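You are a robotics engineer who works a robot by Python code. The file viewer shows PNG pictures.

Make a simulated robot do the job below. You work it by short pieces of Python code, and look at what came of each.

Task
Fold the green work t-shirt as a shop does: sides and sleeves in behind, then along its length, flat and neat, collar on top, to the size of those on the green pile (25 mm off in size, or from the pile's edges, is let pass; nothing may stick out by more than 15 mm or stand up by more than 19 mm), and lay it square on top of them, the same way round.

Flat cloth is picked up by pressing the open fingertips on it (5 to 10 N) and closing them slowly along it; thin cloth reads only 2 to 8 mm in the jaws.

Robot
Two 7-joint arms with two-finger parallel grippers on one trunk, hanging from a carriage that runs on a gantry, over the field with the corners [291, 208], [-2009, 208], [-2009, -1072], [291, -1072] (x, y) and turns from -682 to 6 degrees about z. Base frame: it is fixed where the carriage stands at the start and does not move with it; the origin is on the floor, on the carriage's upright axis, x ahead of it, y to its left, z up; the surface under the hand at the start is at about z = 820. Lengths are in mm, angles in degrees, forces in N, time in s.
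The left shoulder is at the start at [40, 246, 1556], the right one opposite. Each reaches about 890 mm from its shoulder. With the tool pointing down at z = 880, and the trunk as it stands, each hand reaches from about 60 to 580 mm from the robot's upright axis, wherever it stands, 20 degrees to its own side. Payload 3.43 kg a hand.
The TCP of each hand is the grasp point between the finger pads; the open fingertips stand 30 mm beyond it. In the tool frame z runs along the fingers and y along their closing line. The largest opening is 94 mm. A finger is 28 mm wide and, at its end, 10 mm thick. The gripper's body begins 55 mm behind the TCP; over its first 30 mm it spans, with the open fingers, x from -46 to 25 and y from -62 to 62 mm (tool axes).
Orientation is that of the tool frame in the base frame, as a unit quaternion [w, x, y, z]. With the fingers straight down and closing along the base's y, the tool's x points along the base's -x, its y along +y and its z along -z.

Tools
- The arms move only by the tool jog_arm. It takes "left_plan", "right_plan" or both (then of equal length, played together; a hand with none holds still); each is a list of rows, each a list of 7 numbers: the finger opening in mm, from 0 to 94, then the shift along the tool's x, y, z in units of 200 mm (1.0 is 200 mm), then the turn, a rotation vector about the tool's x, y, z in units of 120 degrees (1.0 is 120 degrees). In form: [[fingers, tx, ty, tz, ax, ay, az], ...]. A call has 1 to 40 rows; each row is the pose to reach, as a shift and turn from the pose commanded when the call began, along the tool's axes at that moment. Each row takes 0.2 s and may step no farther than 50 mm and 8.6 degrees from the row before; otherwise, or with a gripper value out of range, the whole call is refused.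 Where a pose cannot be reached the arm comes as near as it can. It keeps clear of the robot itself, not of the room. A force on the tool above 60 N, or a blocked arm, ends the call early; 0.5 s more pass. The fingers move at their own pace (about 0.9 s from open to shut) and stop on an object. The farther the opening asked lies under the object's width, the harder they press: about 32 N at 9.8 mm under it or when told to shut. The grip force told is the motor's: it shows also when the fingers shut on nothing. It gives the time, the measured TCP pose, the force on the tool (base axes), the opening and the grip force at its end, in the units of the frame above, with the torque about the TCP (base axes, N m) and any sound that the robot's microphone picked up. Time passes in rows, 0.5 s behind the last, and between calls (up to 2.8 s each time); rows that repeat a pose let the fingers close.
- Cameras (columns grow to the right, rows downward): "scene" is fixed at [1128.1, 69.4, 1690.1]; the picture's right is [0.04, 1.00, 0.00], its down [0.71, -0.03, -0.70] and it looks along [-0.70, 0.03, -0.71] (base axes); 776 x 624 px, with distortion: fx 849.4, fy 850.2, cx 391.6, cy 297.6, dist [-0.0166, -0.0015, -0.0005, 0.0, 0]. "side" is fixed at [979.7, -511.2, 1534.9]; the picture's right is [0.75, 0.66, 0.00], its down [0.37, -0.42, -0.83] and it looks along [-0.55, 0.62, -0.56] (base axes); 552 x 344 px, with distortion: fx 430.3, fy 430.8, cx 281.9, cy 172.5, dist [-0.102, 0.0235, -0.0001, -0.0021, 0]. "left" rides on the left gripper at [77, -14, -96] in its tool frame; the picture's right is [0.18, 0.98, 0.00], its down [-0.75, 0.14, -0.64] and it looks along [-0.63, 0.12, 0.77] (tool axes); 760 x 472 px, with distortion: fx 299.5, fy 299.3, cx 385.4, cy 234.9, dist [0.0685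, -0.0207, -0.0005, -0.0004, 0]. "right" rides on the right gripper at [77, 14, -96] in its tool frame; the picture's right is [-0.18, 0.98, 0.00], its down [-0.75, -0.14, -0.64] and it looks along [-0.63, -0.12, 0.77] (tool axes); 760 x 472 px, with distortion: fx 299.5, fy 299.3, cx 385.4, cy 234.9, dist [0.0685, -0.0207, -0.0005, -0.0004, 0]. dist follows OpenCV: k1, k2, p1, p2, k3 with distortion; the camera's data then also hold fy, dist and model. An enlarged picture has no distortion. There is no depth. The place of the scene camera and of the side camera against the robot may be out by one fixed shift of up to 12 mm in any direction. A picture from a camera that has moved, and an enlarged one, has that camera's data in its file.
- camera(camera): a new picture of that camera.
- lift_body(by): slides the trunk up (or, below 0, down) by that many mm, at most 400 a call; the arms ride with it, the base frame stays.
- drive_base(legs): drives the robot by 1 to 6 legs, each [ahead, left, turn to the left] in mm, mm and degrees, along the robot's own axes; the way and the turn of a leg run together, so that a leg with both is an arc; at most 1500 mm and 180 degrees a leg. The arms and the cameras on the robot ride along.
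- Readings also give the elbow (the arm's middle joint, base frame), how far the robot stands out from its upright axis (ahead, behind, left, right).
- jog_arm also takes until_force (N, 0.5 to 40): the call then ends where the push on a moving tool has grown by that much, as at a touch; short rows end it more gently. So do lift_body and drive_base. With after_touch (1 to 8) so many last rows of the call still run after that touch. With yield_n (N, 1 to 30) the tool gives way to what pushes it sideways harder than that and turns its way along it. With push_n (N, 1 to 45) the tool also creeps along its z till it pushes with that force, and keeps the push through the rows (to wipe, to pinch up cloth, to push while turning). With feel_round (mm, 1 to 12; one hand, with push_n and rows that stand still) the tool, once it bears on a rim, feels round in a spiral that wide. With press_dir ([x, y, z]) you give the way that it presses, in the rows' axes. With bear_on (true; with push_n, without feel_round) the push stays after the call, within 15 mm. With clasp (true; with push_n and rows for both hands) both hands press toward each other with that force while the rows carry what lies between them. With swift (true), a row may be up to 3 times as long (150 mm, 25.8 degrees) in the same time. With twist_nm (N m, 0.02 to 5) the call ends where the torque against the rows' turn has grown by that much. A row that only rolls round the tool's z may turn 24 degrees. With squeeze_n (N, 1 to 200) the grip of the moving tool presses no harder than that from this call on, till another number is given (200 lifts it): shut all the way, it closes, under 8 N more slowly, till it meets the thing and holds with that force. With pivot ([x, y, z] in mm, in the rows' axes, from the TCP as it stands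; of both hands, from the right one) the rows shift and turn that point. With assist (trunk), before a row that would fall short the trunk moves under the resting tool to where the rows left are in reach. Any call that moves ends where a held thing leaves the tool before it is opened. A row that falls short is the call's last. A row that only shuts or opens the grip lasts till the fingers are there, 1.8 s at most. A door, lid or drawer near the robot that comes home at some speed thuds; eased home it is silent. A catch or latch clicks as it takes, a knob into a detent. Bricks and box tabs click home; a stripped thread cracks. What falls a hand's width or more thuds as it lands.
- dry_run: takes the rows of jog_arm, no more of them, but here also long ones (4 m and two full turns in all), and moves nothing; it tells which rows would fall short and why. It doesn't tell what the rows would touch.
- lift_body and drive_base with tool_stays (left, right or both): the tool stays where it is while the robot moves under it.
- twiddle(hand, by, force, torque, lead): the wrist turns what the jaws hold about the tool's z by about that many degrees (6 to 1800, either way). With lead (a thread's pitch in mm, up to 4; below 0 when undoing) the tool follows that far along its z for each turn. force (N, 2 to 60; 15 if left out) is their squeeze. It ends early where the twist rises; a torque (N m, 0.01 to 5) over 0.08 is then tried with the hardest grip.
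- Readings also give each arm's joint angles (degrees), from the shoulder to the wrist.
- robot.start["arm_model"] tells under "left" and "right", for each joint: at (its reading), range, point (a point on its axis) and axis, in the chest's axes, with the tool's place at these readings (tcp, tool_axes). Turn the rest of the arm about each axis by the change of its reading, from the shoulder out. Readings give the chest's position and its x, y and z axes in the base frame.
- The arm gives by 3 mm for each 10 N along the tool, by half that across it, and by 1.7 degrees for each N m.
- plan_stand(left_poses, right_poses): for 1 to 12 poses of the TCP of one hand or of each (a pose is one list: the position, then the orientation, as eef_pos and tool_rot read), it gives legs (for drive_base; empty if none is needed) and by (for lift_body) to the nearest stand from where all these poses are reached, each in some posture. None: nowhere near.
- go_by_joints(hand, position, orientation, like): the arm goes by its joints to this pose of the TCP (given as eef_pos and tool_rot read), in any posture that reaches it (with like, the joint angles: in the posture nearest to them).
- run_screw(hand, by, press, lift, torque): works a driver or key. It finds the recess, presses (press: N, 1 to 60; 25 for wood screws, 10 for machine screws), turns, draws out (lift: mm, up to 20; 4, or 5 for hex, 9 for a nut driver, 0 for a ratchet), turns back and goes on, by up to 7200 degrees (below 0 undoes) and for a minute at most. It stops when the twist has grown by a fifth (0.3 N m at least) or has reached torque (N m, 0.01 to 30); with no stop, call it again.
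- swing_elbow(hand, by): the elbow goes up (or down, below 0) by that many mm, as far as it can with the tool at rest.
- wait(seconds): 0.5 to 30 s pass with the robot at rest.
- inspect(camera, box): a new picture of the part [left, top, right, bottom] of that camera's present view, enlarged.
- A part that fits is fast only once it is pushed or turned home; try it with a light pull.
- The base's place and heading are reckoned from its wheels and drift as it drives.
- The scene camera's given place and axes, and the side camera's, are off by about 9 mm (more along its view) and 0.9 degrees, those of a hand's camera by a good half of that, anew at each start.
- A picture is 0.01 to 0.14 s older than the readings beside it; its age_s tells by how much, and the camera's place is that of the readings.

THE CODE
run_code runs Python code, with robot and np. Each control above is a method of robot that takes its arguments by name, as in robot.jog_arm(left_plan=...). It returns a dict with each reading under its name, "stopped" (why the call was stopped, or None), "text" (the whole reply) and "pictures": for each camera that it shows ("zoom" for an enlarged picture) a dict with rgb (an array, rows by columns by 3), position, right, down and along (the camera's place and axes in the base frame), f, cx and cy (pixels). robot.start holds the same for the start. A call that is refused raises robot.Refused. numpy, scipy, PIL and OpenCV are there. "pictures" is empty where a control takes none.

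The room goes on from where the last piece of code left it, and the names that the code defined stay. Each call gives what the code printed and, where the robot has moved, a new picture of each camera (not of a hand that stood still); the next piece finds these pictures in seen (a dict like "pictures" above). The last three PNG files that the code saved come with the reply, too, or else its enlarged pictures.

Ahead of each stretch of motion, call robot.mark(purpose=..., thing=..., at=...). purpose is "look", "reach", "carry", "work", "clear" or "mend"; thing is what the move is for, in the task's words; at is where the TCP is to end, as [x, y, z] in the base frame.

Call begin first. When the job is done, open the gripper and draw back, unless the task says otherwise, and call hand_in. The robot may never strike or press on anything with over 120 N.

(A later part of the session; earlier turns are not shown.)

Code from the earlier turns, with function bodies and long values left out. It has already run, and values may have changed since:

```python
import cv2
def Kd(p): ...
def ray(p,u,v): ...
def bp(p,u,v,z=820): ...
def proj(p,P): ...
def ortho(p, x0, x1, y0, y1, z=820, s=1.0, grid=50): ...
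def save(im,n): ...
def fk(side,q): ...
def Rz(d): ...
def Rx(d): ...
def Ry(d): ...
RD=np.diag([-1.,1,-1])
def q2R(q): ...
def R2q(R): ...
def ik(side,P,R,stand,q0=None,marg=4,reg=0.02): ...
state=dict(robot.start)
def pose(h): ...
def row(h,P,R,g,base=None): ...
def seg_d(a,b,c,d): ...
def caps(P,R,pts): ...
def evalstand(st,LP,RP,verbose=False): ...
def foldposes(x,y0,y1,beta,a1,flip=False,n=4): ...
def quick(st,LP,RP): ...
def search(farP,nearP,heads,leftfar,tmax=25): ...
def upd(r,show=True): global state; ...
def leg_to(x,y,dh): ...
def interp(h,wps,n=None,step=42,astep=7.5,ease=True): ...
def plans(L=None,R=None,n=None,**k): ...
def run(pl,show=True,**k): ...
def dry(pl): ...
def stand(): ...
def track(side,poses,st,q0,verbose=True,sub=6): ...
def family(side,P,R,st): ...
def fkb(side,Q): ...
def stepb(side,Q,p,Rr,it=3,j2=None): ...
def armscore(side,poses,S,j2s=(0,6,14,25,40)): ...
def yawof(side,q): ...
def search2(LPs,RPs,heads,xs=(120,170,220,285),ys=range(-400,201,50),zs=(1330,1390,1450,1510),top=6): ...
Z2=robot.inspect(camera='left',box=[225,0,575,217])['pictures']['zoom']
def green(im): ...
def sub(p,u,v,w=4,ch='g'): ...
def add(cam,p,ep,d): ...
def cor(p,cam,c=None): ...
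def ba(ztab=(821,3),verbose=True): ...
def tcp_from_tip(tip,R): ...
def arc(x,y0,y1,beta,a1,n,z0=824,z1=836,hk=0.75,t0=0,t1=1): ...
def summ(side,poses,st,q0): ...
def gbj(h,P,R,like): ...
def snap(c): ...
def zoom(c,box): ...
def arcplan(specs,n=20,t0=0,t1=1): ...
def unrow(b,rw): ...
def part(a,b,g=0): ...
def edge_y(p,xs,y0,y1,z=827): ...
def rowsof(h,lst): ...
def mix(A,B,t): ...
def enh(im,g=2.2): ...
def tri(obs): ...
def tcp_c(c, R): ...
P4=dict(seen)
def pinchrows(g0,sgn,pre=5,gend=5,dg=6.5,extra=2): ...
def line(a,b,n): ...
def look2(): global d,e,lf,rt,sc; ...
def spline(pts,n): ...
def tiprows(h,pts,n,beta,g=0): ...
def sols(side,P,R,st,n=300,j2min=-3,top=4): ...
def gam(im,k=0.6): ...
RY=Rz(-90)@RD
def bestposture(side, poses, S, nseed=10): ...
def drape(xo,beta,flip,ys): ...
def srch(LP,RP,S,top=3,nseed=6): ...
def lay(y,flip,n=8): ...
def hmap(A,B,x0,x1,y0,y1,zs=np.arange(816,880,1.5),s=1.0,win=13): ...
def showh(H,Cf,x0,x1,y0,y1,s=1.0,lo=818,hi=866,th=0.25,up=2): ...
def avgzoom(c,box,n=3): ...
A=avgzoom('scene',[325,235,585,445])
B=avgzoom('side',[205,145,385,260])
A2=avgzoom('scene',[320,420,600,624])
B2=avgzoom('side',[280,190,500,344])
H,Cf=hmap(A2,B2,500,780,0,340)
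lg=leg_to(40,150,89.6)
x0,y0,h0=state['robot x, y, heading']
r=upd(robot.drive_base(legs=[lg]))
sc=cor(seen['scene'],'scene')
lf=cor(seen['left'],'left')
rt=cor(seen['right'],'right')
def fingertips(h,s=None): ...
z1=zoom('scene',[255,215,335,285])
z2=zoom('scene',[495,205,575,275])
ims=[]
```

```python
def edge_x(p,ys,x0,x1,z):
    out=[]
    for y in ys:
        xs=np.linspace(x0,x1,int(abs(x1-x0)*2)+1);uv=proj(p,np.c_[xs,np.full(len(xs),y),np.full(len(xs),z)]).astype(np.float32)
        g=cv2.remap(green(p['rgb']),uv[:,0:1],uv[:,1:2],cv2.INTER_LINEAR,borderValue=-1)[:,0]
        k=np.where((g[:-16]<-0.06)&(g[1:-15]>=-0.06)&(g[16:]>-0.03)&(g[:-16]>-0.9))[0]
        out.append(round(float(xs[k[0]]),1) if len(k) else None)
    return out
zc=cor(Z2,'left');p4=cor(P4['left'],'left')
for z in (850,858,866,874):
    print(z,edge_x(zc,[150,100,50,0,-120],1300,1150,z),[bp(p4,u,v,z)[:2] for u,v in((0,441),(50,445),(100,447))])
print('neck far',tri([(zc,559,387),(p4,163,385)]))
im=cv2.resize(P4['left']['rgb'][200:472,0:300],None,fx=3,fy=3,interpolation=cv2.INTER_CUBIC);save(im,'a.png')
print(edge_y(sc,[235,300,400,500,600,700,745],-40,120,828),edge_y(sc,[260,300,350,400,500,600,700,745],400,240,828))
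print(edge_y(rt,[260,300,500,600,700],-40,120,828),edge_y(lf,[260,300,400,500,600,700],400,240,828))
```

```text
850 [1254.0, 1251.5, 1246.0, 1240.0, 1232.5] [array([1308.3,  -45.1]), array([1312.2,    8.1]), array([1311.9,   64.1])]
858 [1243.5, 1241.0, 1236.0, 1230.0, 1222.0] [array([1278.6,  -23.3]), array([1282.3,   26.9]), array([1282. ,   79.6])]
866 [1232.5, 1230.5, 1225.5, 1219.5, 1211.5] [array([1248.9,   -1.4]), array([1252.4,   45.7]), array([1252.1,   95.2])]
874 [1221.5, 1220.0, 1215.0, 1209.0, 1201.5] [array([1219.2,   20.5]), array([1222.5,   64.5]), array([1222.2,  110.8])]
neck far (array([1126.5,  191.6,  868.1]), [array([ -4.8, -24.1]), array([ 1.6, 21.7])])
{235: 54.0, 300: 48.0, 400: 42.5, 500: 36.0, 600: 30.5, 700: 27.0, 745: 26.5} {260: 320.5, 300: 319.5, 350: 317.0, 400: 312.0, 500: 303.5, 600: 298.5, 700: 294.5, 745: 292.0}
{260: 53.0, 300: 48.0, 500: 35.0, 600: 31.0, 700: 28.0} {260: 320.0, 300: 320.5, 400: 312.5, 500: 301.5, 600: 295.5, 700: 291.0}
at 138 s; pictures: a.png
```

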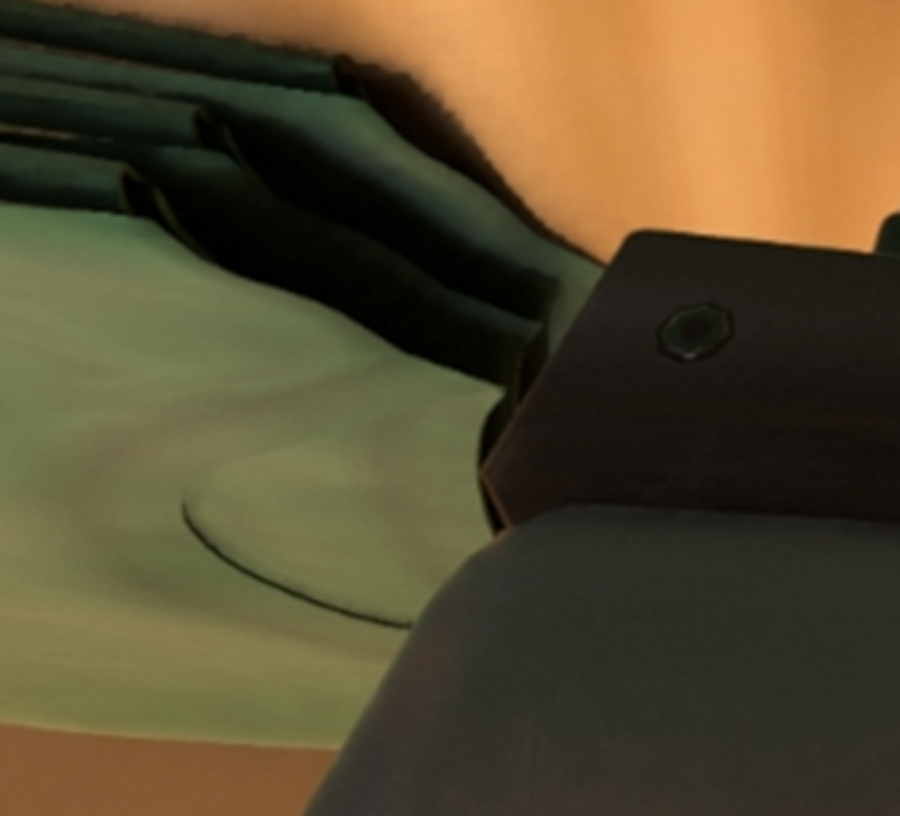

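```python
def pats(h,pts,R,g,zup=858,first=6):
    out=[];p0=pose(h)[0]
    s0=tcp_c([pts[0][0],pts[0][1],zup+4],R)
    out+=interp(h,[(s0,R,g)],first)
    for k,(x,y,z) in enumerate(pts):
        if k: out.append(row(h,tcp_c([x,y,zup],R),R,g))
        out+=[row(h,tcp_c([x,y,zz],R),R,g) for zz in (z+8,z,z)]
        nx=pts[k+1] if k+1<len(pts) else (x,y,z)
        out.append(row(h,tcp_c([x+(nx[0]-x)*.15,y+(nx[1]-y)*.15,zup-2],R),R,g))
    return out
PT1=[(345,232,832),(405,222,833),(450,192,833),(445,155,832),(385,150,833),(385,186,833),(330,172,832)]
rows=pats('left',PT1[:6],RY,22,first=6)
pl=dict(left_plan=rows)
if dry(pl):
    robot.mark(purpose='work',thing='green t-shirt: press the sleeve flat',at=[385,186,886])
    r=run(pl)
    pl=dict(left_plan=pats('left',PT1[6:],RY,22,first=2));r=run(pl,show=False)
    r=run(plans(L=[([340,290,960],RY,30)]),show=False)
    A=avgzoom('scene',[325,235,585,445]);B=avgzoom('side',[205,145,385,260])
    H,Cf=hmap(A,B,180,540,10,360,zs=np.arange(820,862,1.5),win=17)
    save(np.hstack([showh(H,Cf,180,540,10,360),gam(ortho(B,180,540,10,360,z=835,s=2))]),'o1.png');save(gam(A['rgb']),'a.png')
```

```text
dry: every row is in reach
Traceback (most recent call last):
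  File "code76", line 16, in <module>
    r=run(pl)
  File "code8", line 21, in run
    r=robot.jog_arm(**pl,**k)
Refused: row 11 steps farther than a row can; nothing moved
at 138 s; pictures: scene, side
```

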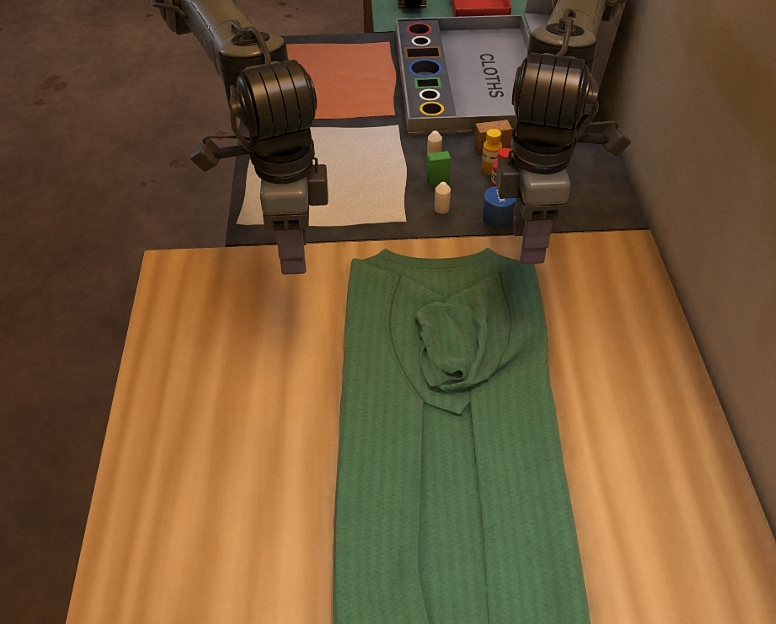

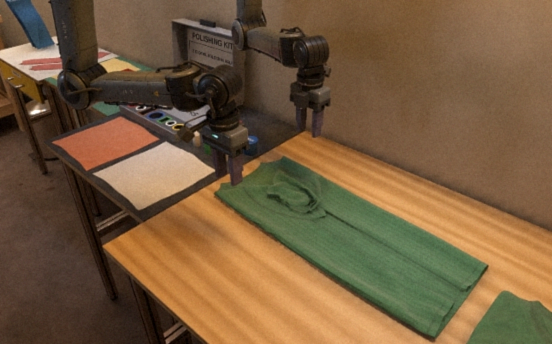

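```python
PT1=[(350,230,832),(402,220,833),(448,194,833),(442,156,832),(390,150,833),(384,186,833),(334,172,832)]
rows=pats('left',PT1,RY,22,first=5)
print(len(rows),np.max(np.linalg.norm(np.diff(np.array([[0]*7]+rows)[:,1:4],axis=0),axis=1))*200)
robot.mark(purpose='work',thing='green t-shirt: press the sleeve flat',at=[334,172,886])
r=run(dict(left_plan=rows))
robot.mark(purpose='reach',thing='green t-shirt hem',at=[400,255,960])
r=run(plans(L=[([400,255,960],RY,36)]),show=False)
A=avgzoom('scene',[325,235,585,445]);B=avgzoom('side',[205,145,385,260])
H,Cf=hmap(A,B,180,540,10,360,zs=np.arange(820,862,1.5),win=17)
save(np.hstack([showh(H,Cf,180,540,10,360),gam(ortho(B,180,540,10,360,z=835,s=2))]),'o1.png');save(gam(A['rgb']),'a.png')
```

```text
39 45.05430057164353
t 146.5 stopped None base [44.3, 131.0, 0.5] chest [43.2, 130.4, 1491.9]
left [335.0, 171.8, 886.1] [-0.001, 0.705, 0.709, 0.0] F [-0.1, -0.4, 1.9] open 22.0 grip 0.1 q [-8.0, 5.8, -39.6, 92.6, 6.0, -82.8, -56.2]
right [372.6, -10.7, 1010.4] [0.002, -0.707, 0.707, -0.001] F [-1.0, -0.6, 0.0] open 40.0 grip 0.0 q [-13.6, 5.4, -19.7, 116.5, 1.7, -101.7, -70.8]
["left joints allow a turn about the tool's z of: [260.0, -110.0]"]
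["left joints allow a turn about the tool's z of: [160.0, -300.0]"]
at 148 s; pictures: scene, left, side, o1.png, a.png
```

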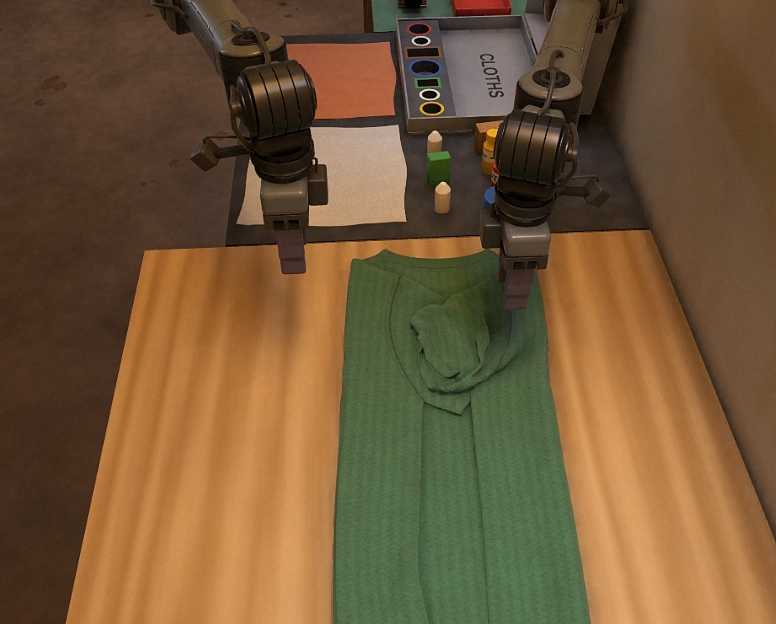

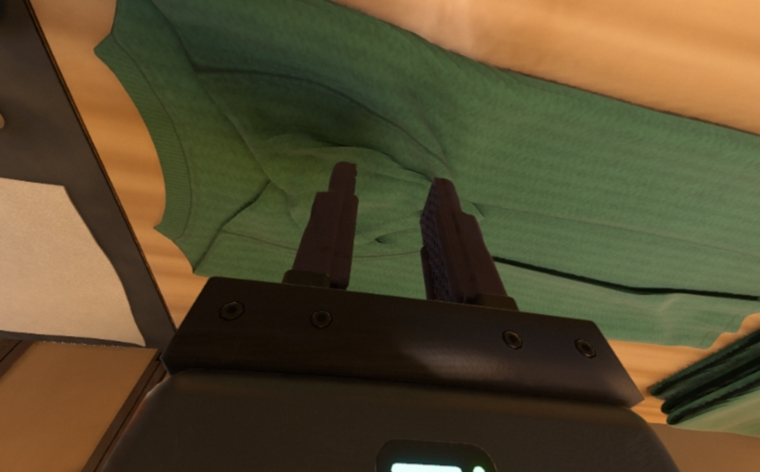

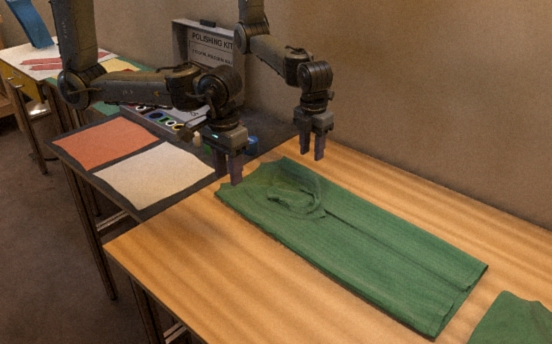

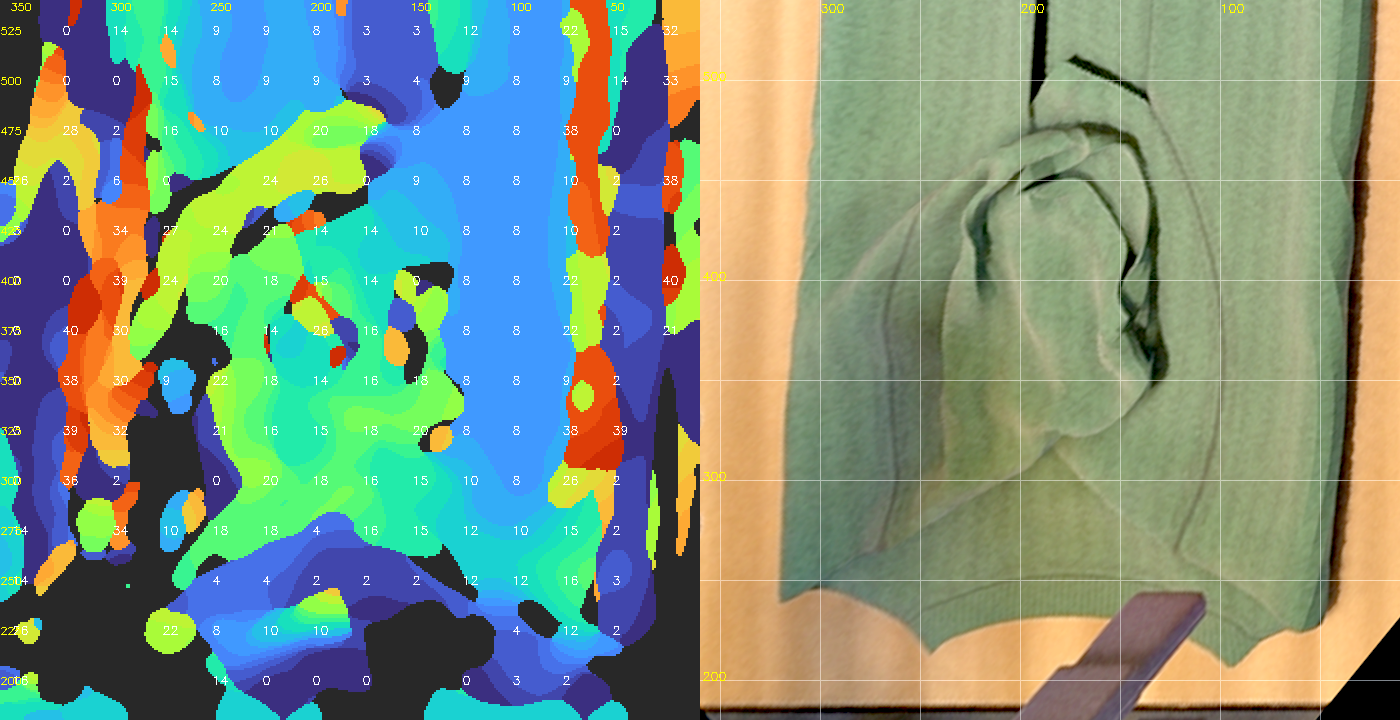

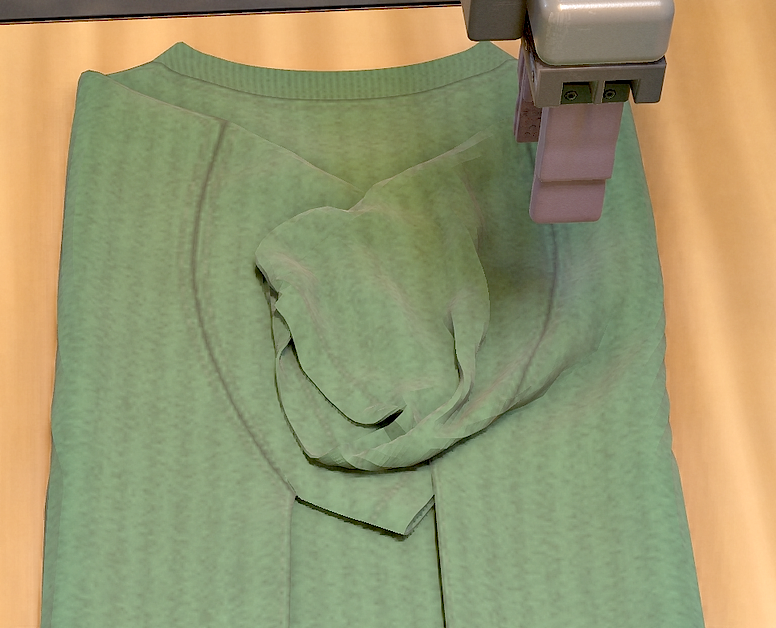

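```python
def pats2(h,pts,R,g,zup=858,first=4):
    out=interp(h,[(tcp_c([pts[0][0],pts[0][1],zup+4],R),R,g)],first)
    for k,(x,y,z,dx,dy) in enumerate(pts):
        if k: out.append(row(h,tcp_c([x,y,zup],R),R,g))
        out+=[row(h,tcp_c([x+dx*f,y+dy*f,zz],R),R,g) for zz,f in ((z+9,.3),(z,1),(z,1))]
        nx=pts[k+1] if k+1<len(pts) else (x+dx,y+dy)
        out.append(row(h,tcp_c([x+dx+(nx[0]-x-dx)*.2,y+dy+(nx[1]-y-dy)*.2,zup-2],R),R,g))
    return out
rows=pats2('left',[(318,292,829,0,7),(372,286,829,0,7),(418,258,830,0,3),(452,228,831,0,0),(462,194,832,0,0)],RY,20)
p_end=tcp_c([462,194,856],RY)
rows+=[row('left',p_end+[-5*k,18*k,24*k],RY,20+5*k) for k in (1,2,3)]
print(len(rows),np.max(np.linalg.norm(np.diff(np.array([[0]*7]+rows)[:,1:4],axis=0),axis=1))*200)
robot.mark(purpose='work',thing='green t-shirt: press the sleeve flat',at=[447,248,958])
r=run(dict(left_plan=rows))
sc=snap('scene');print(edge_y(sc,[235,300,400,500,600,700,745],-40,120,828),edge_y(sc,[260,300,350,400,500,600,700,745],400,240,828))
save(gam(zoom('right',[230,130,600,330])['rgb'],0.8),'b.png');save(gam(zoom('side',[205,145,385,260])['rgb'],0.8),'c.png')
st=stand()
for z in (1380,1420,1460):
    S=[(285,150,0,z)]
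    def hemposes(y,R): return [(np.array([x,y,zz]),R) for x,zz in((875,900),(875,852),(850,930),(790,1010),(720,1060))]
    print(z,[bestposture(h,hemposes(y,R),S,30)[:2] for h,y,R in(('left',262,RY),('right',55,Rz(90)@RD))])
```

```text
31 46.28433860389496
t 154.9 stopped None base [44.4, 131.0, 0.5] chest [43.2, 130.3, 1492.1]
left [446.8, 248.1, 958.7] [0.001, 0.708, 0.706, 0.003] F [2.6, -3.6, 1.0] open 34.6 grip 0.0 q [-1.0, 0.8, -20.5, 95.5, 1.1, -94.1, -71.2]
right [372.4, -10.9, 1010.3] [0.002, -0.707, 0.707, -0.001] F [-0.7, -0.4, -0.5] open 40.0 grip 0.2 q [-13.6, 5.4, -19.7, 116.5, 1.7, -101.6, -70.8]
["left joints allow a turn about the tool's z of: [160.0, -300.0]"]
{235: 54.5, 300: 48.5, 400: 42.5, 500: 35.5, 600: 30.5, 700: 27.0, 745: 26.5} {260: None, 300: 262.5, 350: 320.0, 400: 313.5, 500: 304.5, 600: 300.0, 700: 296.0, 745: 293.0}
1380 [(array([-52.]), array([[ 67.8,   5.6, -85.9,  36.7, -73. , -14.4,  28.1]])), (array([-12.7]), array([[  75.9,    2.1, -112.2,   41.1,  -64.3,    7.1,   43.4]]))]
1420 [(array([-40.5]), array([[  70.6,   -0.4, -112.7,   31. ,  -61.6,    8. ,   37.4]])), (array([-29.8]), array([[ 33.4,  -7.1, -12.7,  50.3, -11.6, -84.2, -64. ]]))]
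1460 [(array([-31.5]), array([[ 41.4,  -2.2, -20.1,  33.2, -35.4, -69.8, -39.6]])), (array([-8.2]), array([[ 45.2,  -3.4, -24.9,  27.3, -38.9, -65.5, -33.4]]))]
at 155 s; pictures: scene, left, side, b.png, c.png
```

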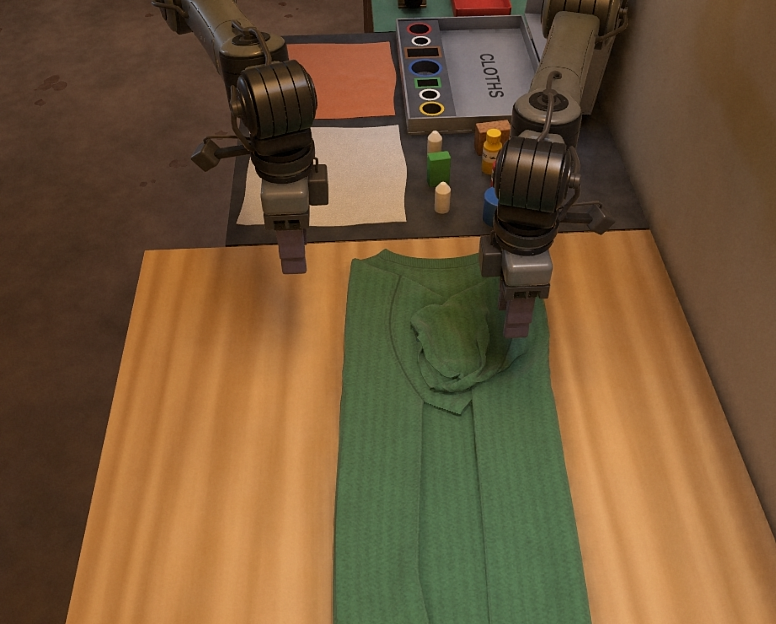

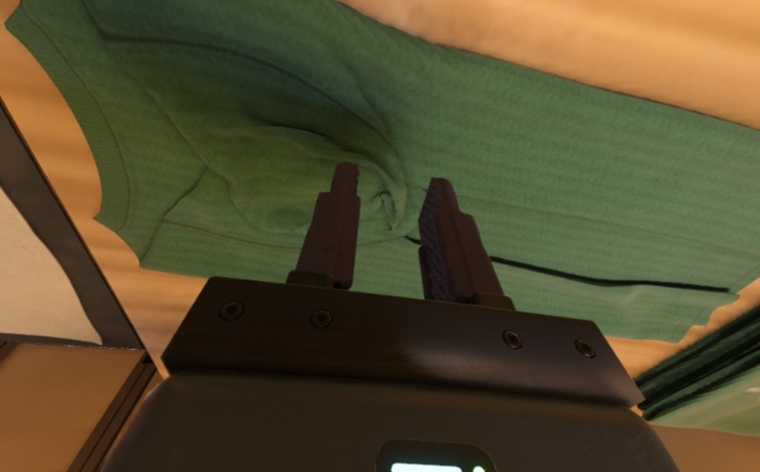

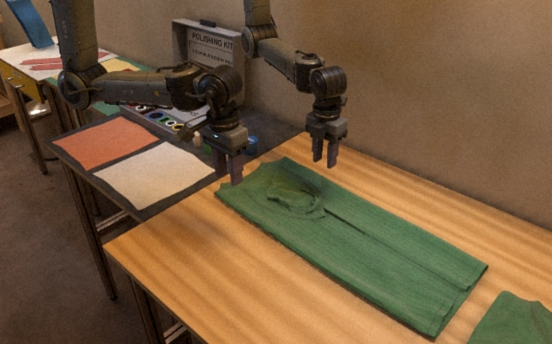

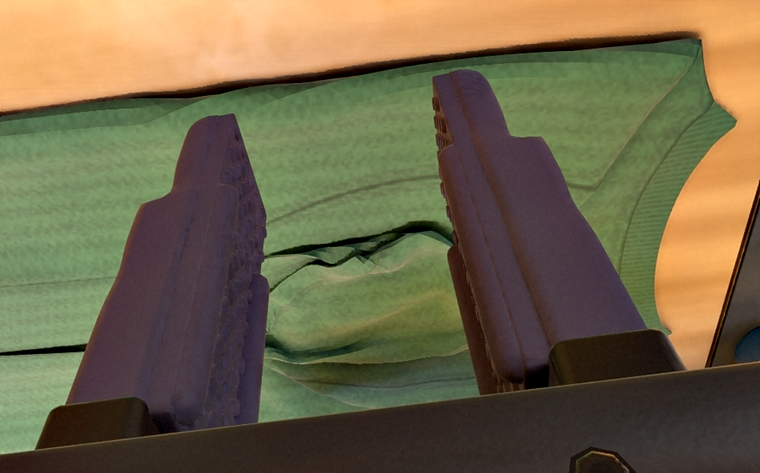

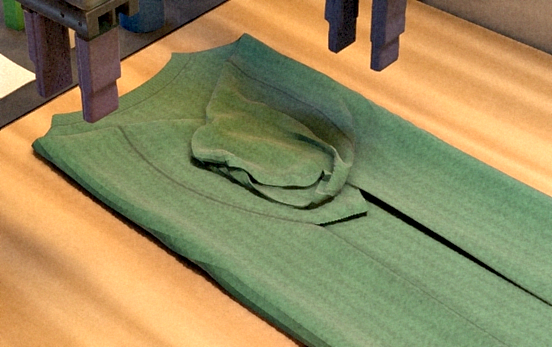

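```python
RLh=Rz(-3)@RY;RRh=Rz(-3)@Rz(90)@RD
def hem_up(y,R0):
    pts=[(868,y,875,5),(868,y,826,5),(852,y,826,11),(845,y,870,5),(820,y+2,940,-5),(780,y+4,1000,-15),(735,y+6,1045,-25)]
    out=[]
    for x,yy,z,a_ in pts:
        R=Rz(-3)@Ry(a_)@Rz(3)@R0;out.append((tcp_from_tip([x,yy,z],R),R))
    return out
def hem_down(y,R0):
    out=[]
    for x,yy,z,a_ in [(375,y,1040,-25),(325,y+3,970,-32),(292,y+4,900,-38),(277,y+5,850,-40),(215,y+8,845,-25),(215,y+8,920,0)]:
        R=Rz(-3)@Ry(a_)@Rz(3)@R0;out.append((tcp_from_tip([x,yy,z],R),R))
    return out
c0=np.array(state['chest position'])
for z in (1400,1430):
    sh=c0-[287,155,z];sh2=c0-[287-360,174,z]
    PLs=[(P+sh,R) for P,R in hem_up(258,RLh)]+[(P+sh2,R) for P,R in hem_down(283,RLh)]
    PRs=[(P+sh,R) for P,R in hem_up(62,RRh)]+[(P+sh2,R) for P,R in hem_down(87,RRh)]
    print(z);dry(dict(left_plan=[row('left',P,R,30) for P,R in PLs],right_plan=[row('right',P,R,30) for P,R in PRs]))
    track('left',PLs,stand(),state['left_joint angles']);print(*summ('right',PRs,stand(),state['right_joint angles']))
```

```text
1400
dry: every row is in reach
left [ 34.3  -8.9 -11.1  52.2  -1.5 -92.4 -77.8] 0.0 [ 294.8  320.2 1233.5]
left [ 37.3  -9.4 -10.8  39.2  -1.3 -82.5 -77.9] 0.0 [ 308.1  317.8 1245.7]
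left [ 40.1 -10.2  -9.1  33.8  -1.6 -85.8 -78.2] 0.0 [ 319.5  314.  1257.7]
left [ 29.1  -8.2 -12.2  59.4  -1.6 -94.5 -77.2] 0.0 [ 271.   323.4 1215. ]
left [  18.5   -4.7  -16.6   86.8   -1.4 -101.1  -74.9] 0.0 [ 216.9  341.3 1182.2]
left [  10.4    0.6  -21.6  108.3   -1.2 -103.6  -70.7] 0.0 [ 171.1  369.7 1164.1]
left [   4.5    9.4  -27.9  125.3   -1.7 -102.2  -62.3] 0.0 [ 134.6  418.2 1158.7]
left [   4.1    9.7  -28.   124.9   -1.7 -101.4  -62. ] 0.0 [ 132.5  419.9 1158.6]
left [  5.1  34.2 -49.6 127.2   1.1 -83.3 -36.5] 0.0 [ 125.8  547.8 1201.4]
left [  45.3   40.9 -113.7  120.    35.3  -74.4  -19.5] 0.0 [ 265.9  578.7 1290. ]
left [  47.4   34.  -126.7  111.2   48.1  -70.6  -19. ] 0.0 [ 283.9  547.4 1278.8]
left [ 22.3  44.1 -91.1 119.1  11.9 -73.2 -13.9] 0.0 [ 179.5  591.1 1246.8]
left [ -17.6    4.2  -22.2  124.1  -10.1 -106.6  -61.4] 0.0 [   6.3  389.2 1160.4]
min [ -13.1  -10.4 -127.8   35.7   -2.5 -107.   -74.2] max [ 55.3  36.8  -7.7 124.8  13.4 -80.8  22.8]
1430
dry: every row is in reach
left [ 35.7  -9.1 -11.   45.   -1.7 -86.6 -77.6] 0.0 [ 301.3  319.4 1239.2]
left [ 42.3 -10.2 -10.2  25.5  -1.3 -73.7 -77.9] 0.0 [ 328.1  313.6 1266.9]
left [ 50.3 -11.7  -7.1  10.3  -0.1 -72.1 -79.7] 0.9 [ 355.9  306.5 1304.4]
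left [ 30.1  -8.5 -12.4  53.1   0.8 -89.2 -79.2] 0.0 [ 275.4  321.6 1218.4]
left [ 17.9  -4.3 -17.6  83.1   1.7 -96.6 -77.1] 0.0 [ 213.1  343.5 1180.3]
left [  9.1   2.1 -23.3 105.5   2.7 -99.  -72.6] 0.0 [ 163.2  377.5 1162. ]
left [  3.4  12.6 -30.9 122.7   3.3 -97.2 -63.4] 0.0 [ 127.4  435.4 1160.2]
left [  3.1  12.8 -31.  122.3   3.3 -96.3 -63.2] 0.0 [ 125.6  436.7 1160.2]
left [  7.3  35.9 -56.7 123.1  12.2 -78.8 -41.5] 0.0 [ 133.6  554.6 1206.9]
left [ 25.   39.5 -95.6 114.   46.2 -66.7 -42.7] 0.0 [ 195.7  569.3 1236.1]
left [ 22.4  36.4 -99.4 104.9  50.1 -59.  -41.1] 0.0 [ 185.9  554.  1221.3]
left [ 11.5  40.8 -83.2 113.3  24.3 -68.2 -31.4] 0.0 [ 138.5  575.1 1221.7]
left [ -17.4    6.9  -24.3  120.    -5.5 -101.5  -62.9] 0.0 [   7.1  404.  1161.1]
min [ -14.   -11.1 -128.8   16.9   -4.1 -102.   -73.6] max [ 49.9  35.2  -6.2 121.1  30.6 -74.5   7.8]
at 155 s; pictures: scene, side
```

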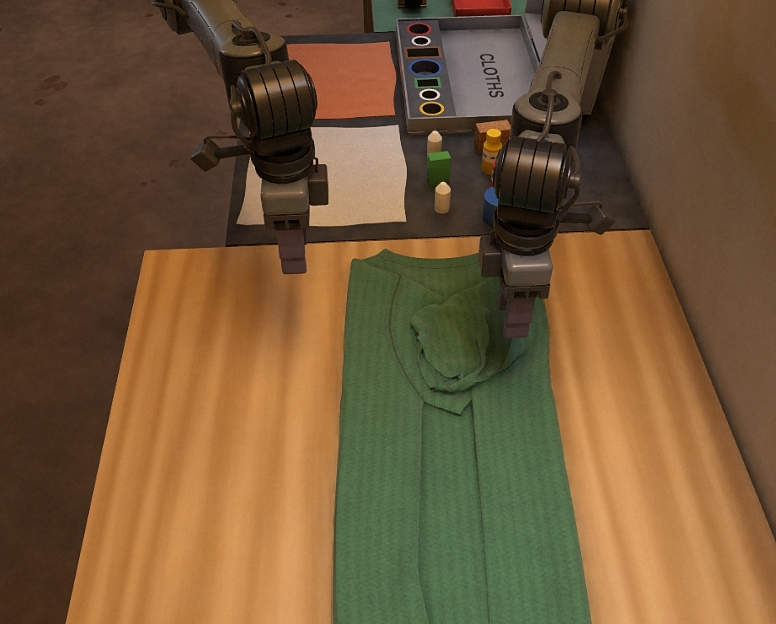

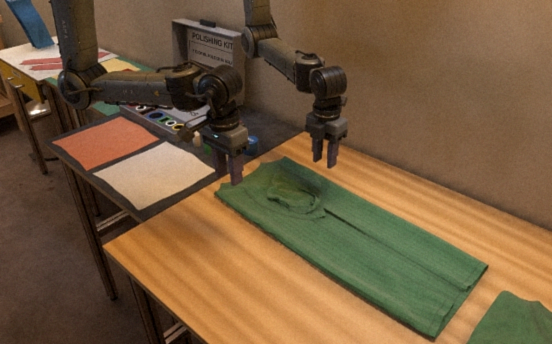

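```python
def tp(pts,R0):
    out=[]
    for x,yy,z,a_ in pts:
        R=Rz(-3)@Ry(a_)@Rz(3)@R0;out.append((tcp_from_tip([x,yy,z],R),R))
    return out
def hem_up(y,R0): return tp([(868,y,875,5),(868,y,826,5),(852,y,826,11),(838,y,858,5),(805,y+2,888,-3),(765,y+4,905,-10)],R0)
def hem_down(y,R0): return tp([(335,y+1,955,-18),(300,y+3,900,-27),(277,y+4,850,-33),(215,y+8,845,-15),(215,y+8,920,0)],R0)
sh=c0-[287,155,1395];sh2=c0-[287-395,176,1490]
for h,y0,y1,R0 in(('left',258,283,RLh),('right',62,87,RRh)):
    PP=[(P+sh,R) for P,R in hem_up(y0,R0)]+[(P+sh2,R) for P,R in hem_down(y1,R0)]
    track(h,PP,stand(),state[h+'_joint angles']);dry({h+'_plan':[row(h,P,R,30) for P,R in PP]})
```

```text
left [ 34.1  -8.9 -11.1  53.3  -1.5 -93.3 -77.8] 0.0 [ 294.1  320.2 1232.9]
left [ 36.8  -9.3 -10.9  40.9  -1.3 -83.6 -77.9] 0.0 [ 306.   318.2 1243.7]
left [ 39.4 -10.1  -9.2  35.8  -1.5 -87.1 -78.3] 0.0 [ 316.8  314.3 1254.9]
left [ 27.8  -8.  -12.6  60.4  -1.5 -94.1 -77.1] 0.0 [ 264.5  324.4 1210.4]
left [ 16.2  -4.4 -16.9  82.6  -1.1 -96.5 -75. ] 0.0 [ 204.4  342.8 1176.8]
left [  6.8   0.6 -21.5  98.4  -0.2 -94.9 -71.7] 0.0 [ 150.   369.8 1159. ]
left [ -1.1   9.5 -29.5 102.3   3.5 -80.6 -65.9] 0.0 [ 101.4  417.5 1154.9]
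left [ -4.4  19.6 -43.2 100.2  16.3 -62.6 -61.8] 0.0 [  78.   470.1 1164.9]
left [ -6.   20.8 -50.2  92.5  25.3 -47.9 -61.6] 0.0 [  66.2  474.7 1166.6]
left [-12.1  17.4 -39.   98.1   9.5 -65.7 -60.1] 0.0 [  35.   459.1 1165.2]
left [-12.2   5.8 -24.8 106.3   0.6 -92.9 -68.6] 0.0 [  37.3  397.4 1155.3]
dry: every row is in reach
right [ 33.5  -9.1 -11.   54.1   1.7 -93.4 -73.9] 0.0 [ 294.5  -54.  1230.9]
right [ 36.1  -9.6 -10.2  42.1   1.4 -83.9 -74. ] 0.0 [ 305.7  -51.5 1240.9]
right [ 38.4 -10.4  -7.9  37.6   0.9 -87.6 -74.5] 0.0 [ 315.4  -48.2 1250.6]
right [ 27.3  -8.3 -12.5  61.1   1.7 -94.2 -73.2] 0.0 [ 265.2  -58.5 1208.9]
right [ 16.4  -4.1 -19.   82.5   3.  -96.6 -70.1] 0.0 [ 208.7  -79.8 1177. ]
right [  8.2   2.  -26.   97.7   4.7 -95.4 -65.2] 0.0 [ 161.4 -113.  1160.5]
right [  2.3  11.5 -36.6 101.1   9.2 -82.3 -57.6] 0.0 [ 124.3 -164.7 1157.7]
right [  3.1  21.4 -55.3  98.   23.7 -66.9 -51.1] 0.0 [ 121.5 -214.8 1168.7]
right [  3.2  21.5 -65.2  89.3  34.6 -54.5 -50.1] 0.0 [ 117.5 -213.  1167.7]
right [ -6.3  17.9 -49.1  95.6  15.4 -68.6 -49.6] 0.0 [  70.4 -197.2 1162.1]
right [ -9.6   6.2 -31.  104.5   5.5 -93.1 -60.5] 0.0 [  55.4 -136.4 1153.8]
dry: every row is in reach
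at 155 s; pictures: scene, side
```

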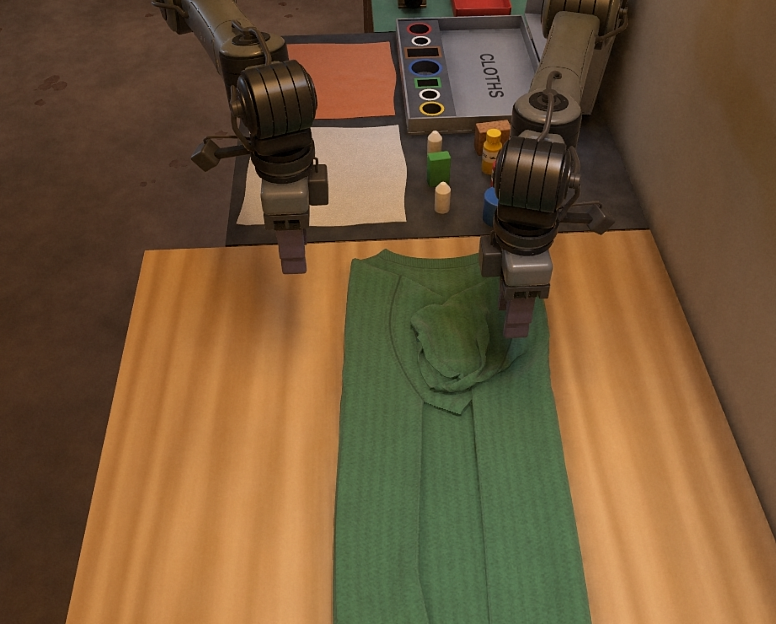

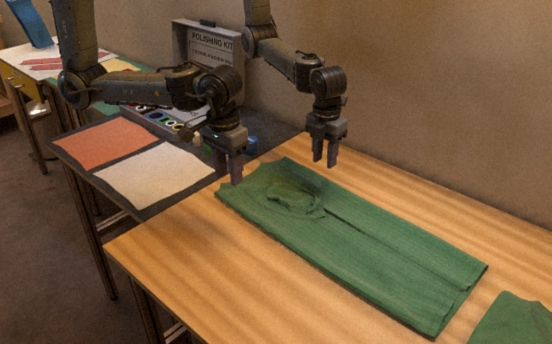

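```python
def hem_up(y,R0): return tp([(868,y,875,5),(868,y,826,5),(852,y,826,11),(838,y,858,5),(808,y+4,888,-3),(775,y+8,900,-10)],R0)
def hem_down(y,R0): return tp([(325,y+1,950,-15),(297,y+3,898,-22),(277,y+4,850,-27),(215,y+8,845,-12),(215,y+8,920,0)],R0)
for by0,by1 in((140,135),(130,120)):
  sh=c0-[287,by0,1395];sh2=c0-[287-430,by1,1485]
  for h,y0,y1,R0 in(('left',258,283,RLh),('right',62,87,RRh)):
    PP=[(P+sh,R) for P,R in hem_up(y0,R0)]+[(P+sh2,R) for P,R in hem_down(y1,R0)]
    Q=track(h,PP,stand(),state[h+'_joint angles'],False);print(by0,h,'j2',np.array(Q)[:,1],'elbow y',np.array([fk(h,q)[2][3][1]+by1 for q in Q]));dry({h+'_plan':[row(h,P,R,30) for P,R in PP]})
```

```text
140 left j2 [-7.9 -8.2 -8.9 -7.1 -3.9  0.3  4.2 10.4 13.   9.6  2.6] elbow y [329.4 327.8 324.1 333.3 350.4 373.1 396.5 430.1 442.8 426.  388.5]
dry: every row is in reach
140 right j2 [-10.2 -10.8 -11.6  -9.3  -5.1   0.7   4.8  11.6  13.4   9.3   2. ] elbow y [ -44.7  -41.9  -38.6  -49.3  -70.1 -100.6 -120.9 -156.1 -163.6 -143.7 -105.3]
dry: every row is in reach
130 left j2 [-7.2 -7.4 -8.1 -6.5 -3.5  0.3  3.7  9.4 11.8  8.7  2.2] elbow y [318.7 317.4 313.9 322.3 338.  359.1 380.1 411.  422.9 407.6 372.6]
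dry: every row is in reach
130 right j2 [-11.  -11.6 -12.4 -10.   -5.6   0.3   4.   10.6  12.1   8.3   1.2] elbow y [ -55.1  -51.9  -48.6  -59.9  -81.5 -112.7 -130.2 -164.1 -170.6 -151.9 -114.9]
dry: every row is in reach
at 155 s; pictures: scene, side
```

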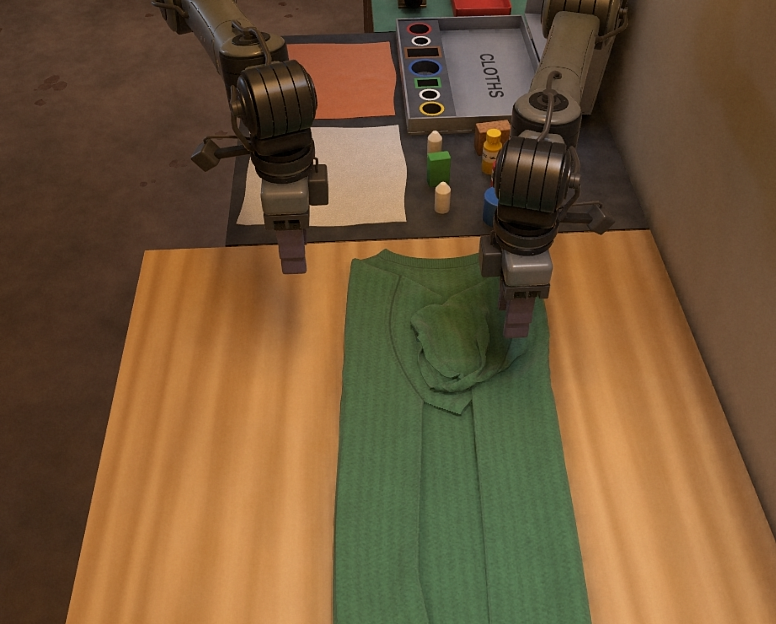

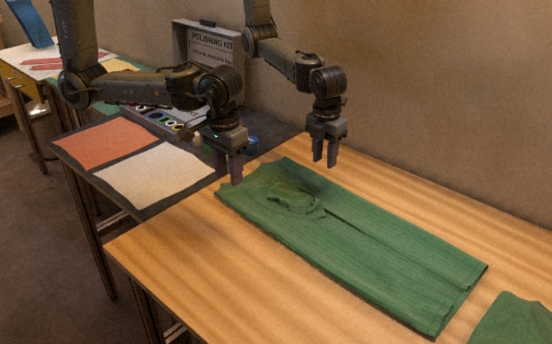

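```python
robot.mark(purpose='reach',thing='green t-shirt hem',at=[868,258,905])
r=upd(robot.drive_base(legs=[leg_to(286,133,-0.5)]),False)
(PLh,RLt),(PRh,RRt)=tp([(866,258,975,5)],RLh)[0],tp([(856,62,975,5)],RRh)[0]
pl=plans(L=[(PLh,RLt,44)],R=[(PRh,RRt,44)])
if dry(pl):
    r=run(pl,show=False)
    r=upd(robot.lift_body(by=-95))
    lf=snap('left');rt=snap('right')
    save(np.hstack([gam(ortho(lf,780,980,0,330,z=824,s=2.2),0.8),gam(ortho(rt,780,980,0,330,z=824,s=2.2),0.8)]),'o1.png')
```

```text
dry: every row is in reach
["left joints allow a turn about the tool's z of: [170.0, -340.0]", "right joints allow a turn about the tool's z of: [130.0, -180.0]"]
t 161.8 stopped None base [285.6, 130.5, 0.0] chest [284.9, 132.3, 1397.0]
left [868.3, 258.1, 910.3] [-0.031, 0.725, 0.688, -0.031] F [-0.9, -3.6, 2.3] open 44.6 grip 0.0 q [32.5, -7.0, -8.8, 56.9, -2.9, -95.0, -78.9]
right [859.3, 61.5, 910.2] [-0.03, -0.688, 0.724, 0.03] F [0.0, -0.1, -1.0] open 42.8 grip 0.0 q [32.9, -10.8, -13.7, 54.9, 2.6, -93.9, -72.3]
at 162 s; pictures: scene, right, left, side, o1.png
```

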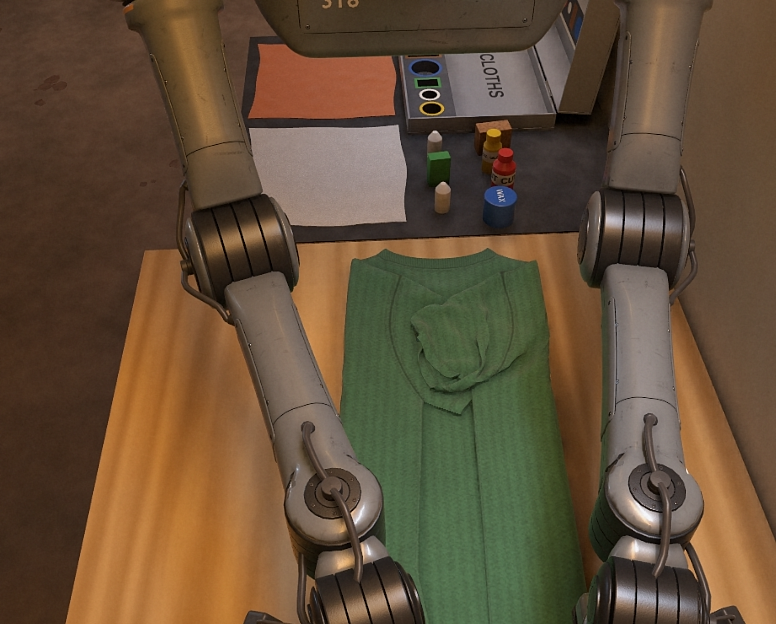

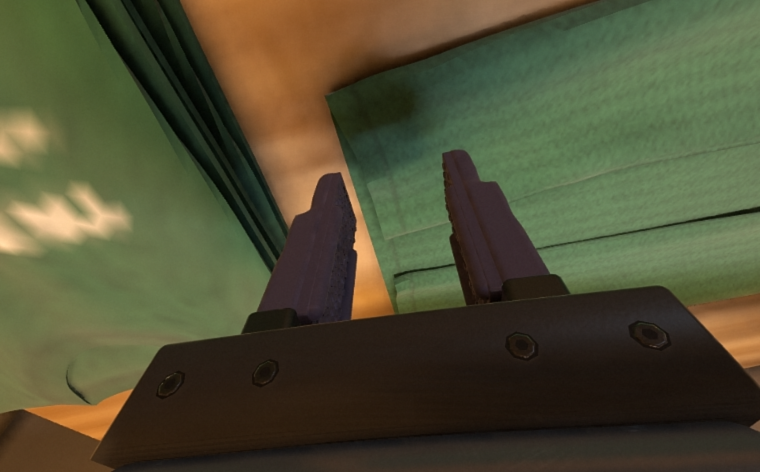

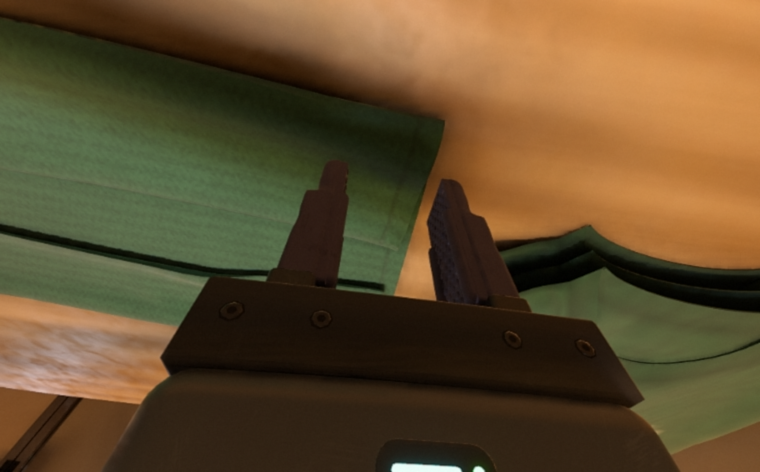

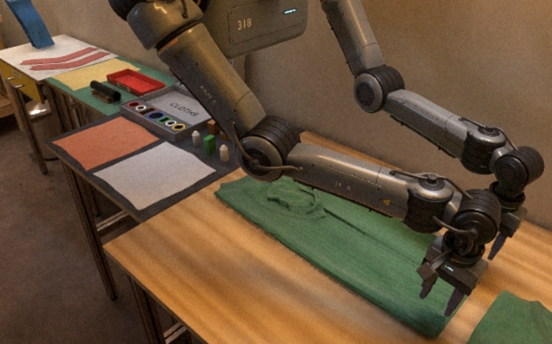

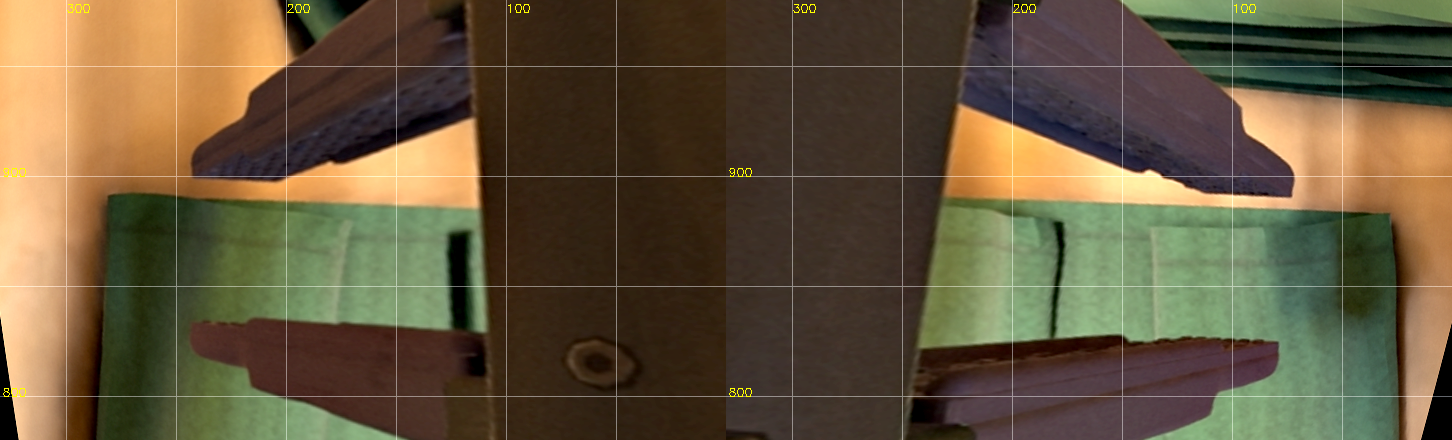

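```python
def scoop_pose(E,axisdeg,R0,g,dz,cap=11):
    # E: fixed inner fingertip edge; axisdeg: heading of the outward direction
    phi=min(cap,np.degrees(np.arcsin(min(0.9,dz/max(g,1)))))
    T=Rz(axisdeg)@Ry(phi)@Rz(-axisdeg);R=T@R0;u=T@Rz(axisdeg)@np.array([1.,0,0])
    return tcp_from_tip(np.array(E)+u*g/2,R),R
EL=np.array([852,249,828.]);ER=np.array([845,65,828.])
a1=scoop_pose(EL,-3,RLh,44,3.8);a2=scoop_pose(ER,-3,RRh,44,3.8)
robot.mark(purpose='reach',thing='green t-shirt hem corners',at=[float(v) for v in a1[0]])
pl=plans(L=[(a1[0]+[0,0,25],a1[1],44),(*a1,44)],R=[(a2[0]+[0,0,25],a2[1],44),(*a2,44)],n=5)
if dry(pl):
    r=run(pl,show=False)
    hold=[[44,0,0,0,0,0,0]]*5
    r=run(dict(left_plan=hold,right_plan=hold),push_n=6)
    def inner_edge(h,axisdeg):
        P,R=pose(h);g=state[h+'_opening'];u=R[:,1]*np.sign(R[:,1]@(Rz(axisdeg)@[1,0,0]))
        return P+R[:,2]*30-u*g/2,P+R[:,2]*30+u*g/2
    print(inner_edge('left',-3),inner_edge('right',-3))
    save(np.hstack([gam(zoom('left',[290,110,500,240])['rgb'],0.8),gam(zoom('right',[290,110,500,240])['rgb'],0.8)]),'a.png')
```

```text
dry: every row is in reach
["left joints allow a turn about the tool's z of: [140.0, -300.0]", "right joints allow a turn about the tool's z of: [280.0, -140.0]"]
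t 164.3 stopped None base [285.5, 130.5, 0.0] chest [284.8, 132.2, 1397.0]
left [876.2, 247.8, 853.0] [-0.032, 0.725, 0.688, -0.031] F [-0.8, -2.8, 4.4] open 44.6 grip 0.0 q [38.4, -8.1, -9.2, 37.9, -2.7, -82.0, -78.1]
right [869.0, 64.2, 851.7] [-0.03, -0.688, 0.725, 0.03] F [-2.3, -2.0, 7.1] open 42.8 grip 0.1 q [39.7, -12.3, -11.6, 34.1, 1.4, -79.9, -71.6]
["left joints allow a turn about the tool's z of: [130.0, -300.0]", "right joints allow a turn about the tool's z of: [280.0, -140.0]"]
(array([851.4, 249.1, 825.1]), array([895.7, 246.7, 821.1])) (array([845.2,  65.4, 823.6]), array([887.8,  63.1, 820. ]))
at 164 s; pictures: scene, right, left, side, a.png
```

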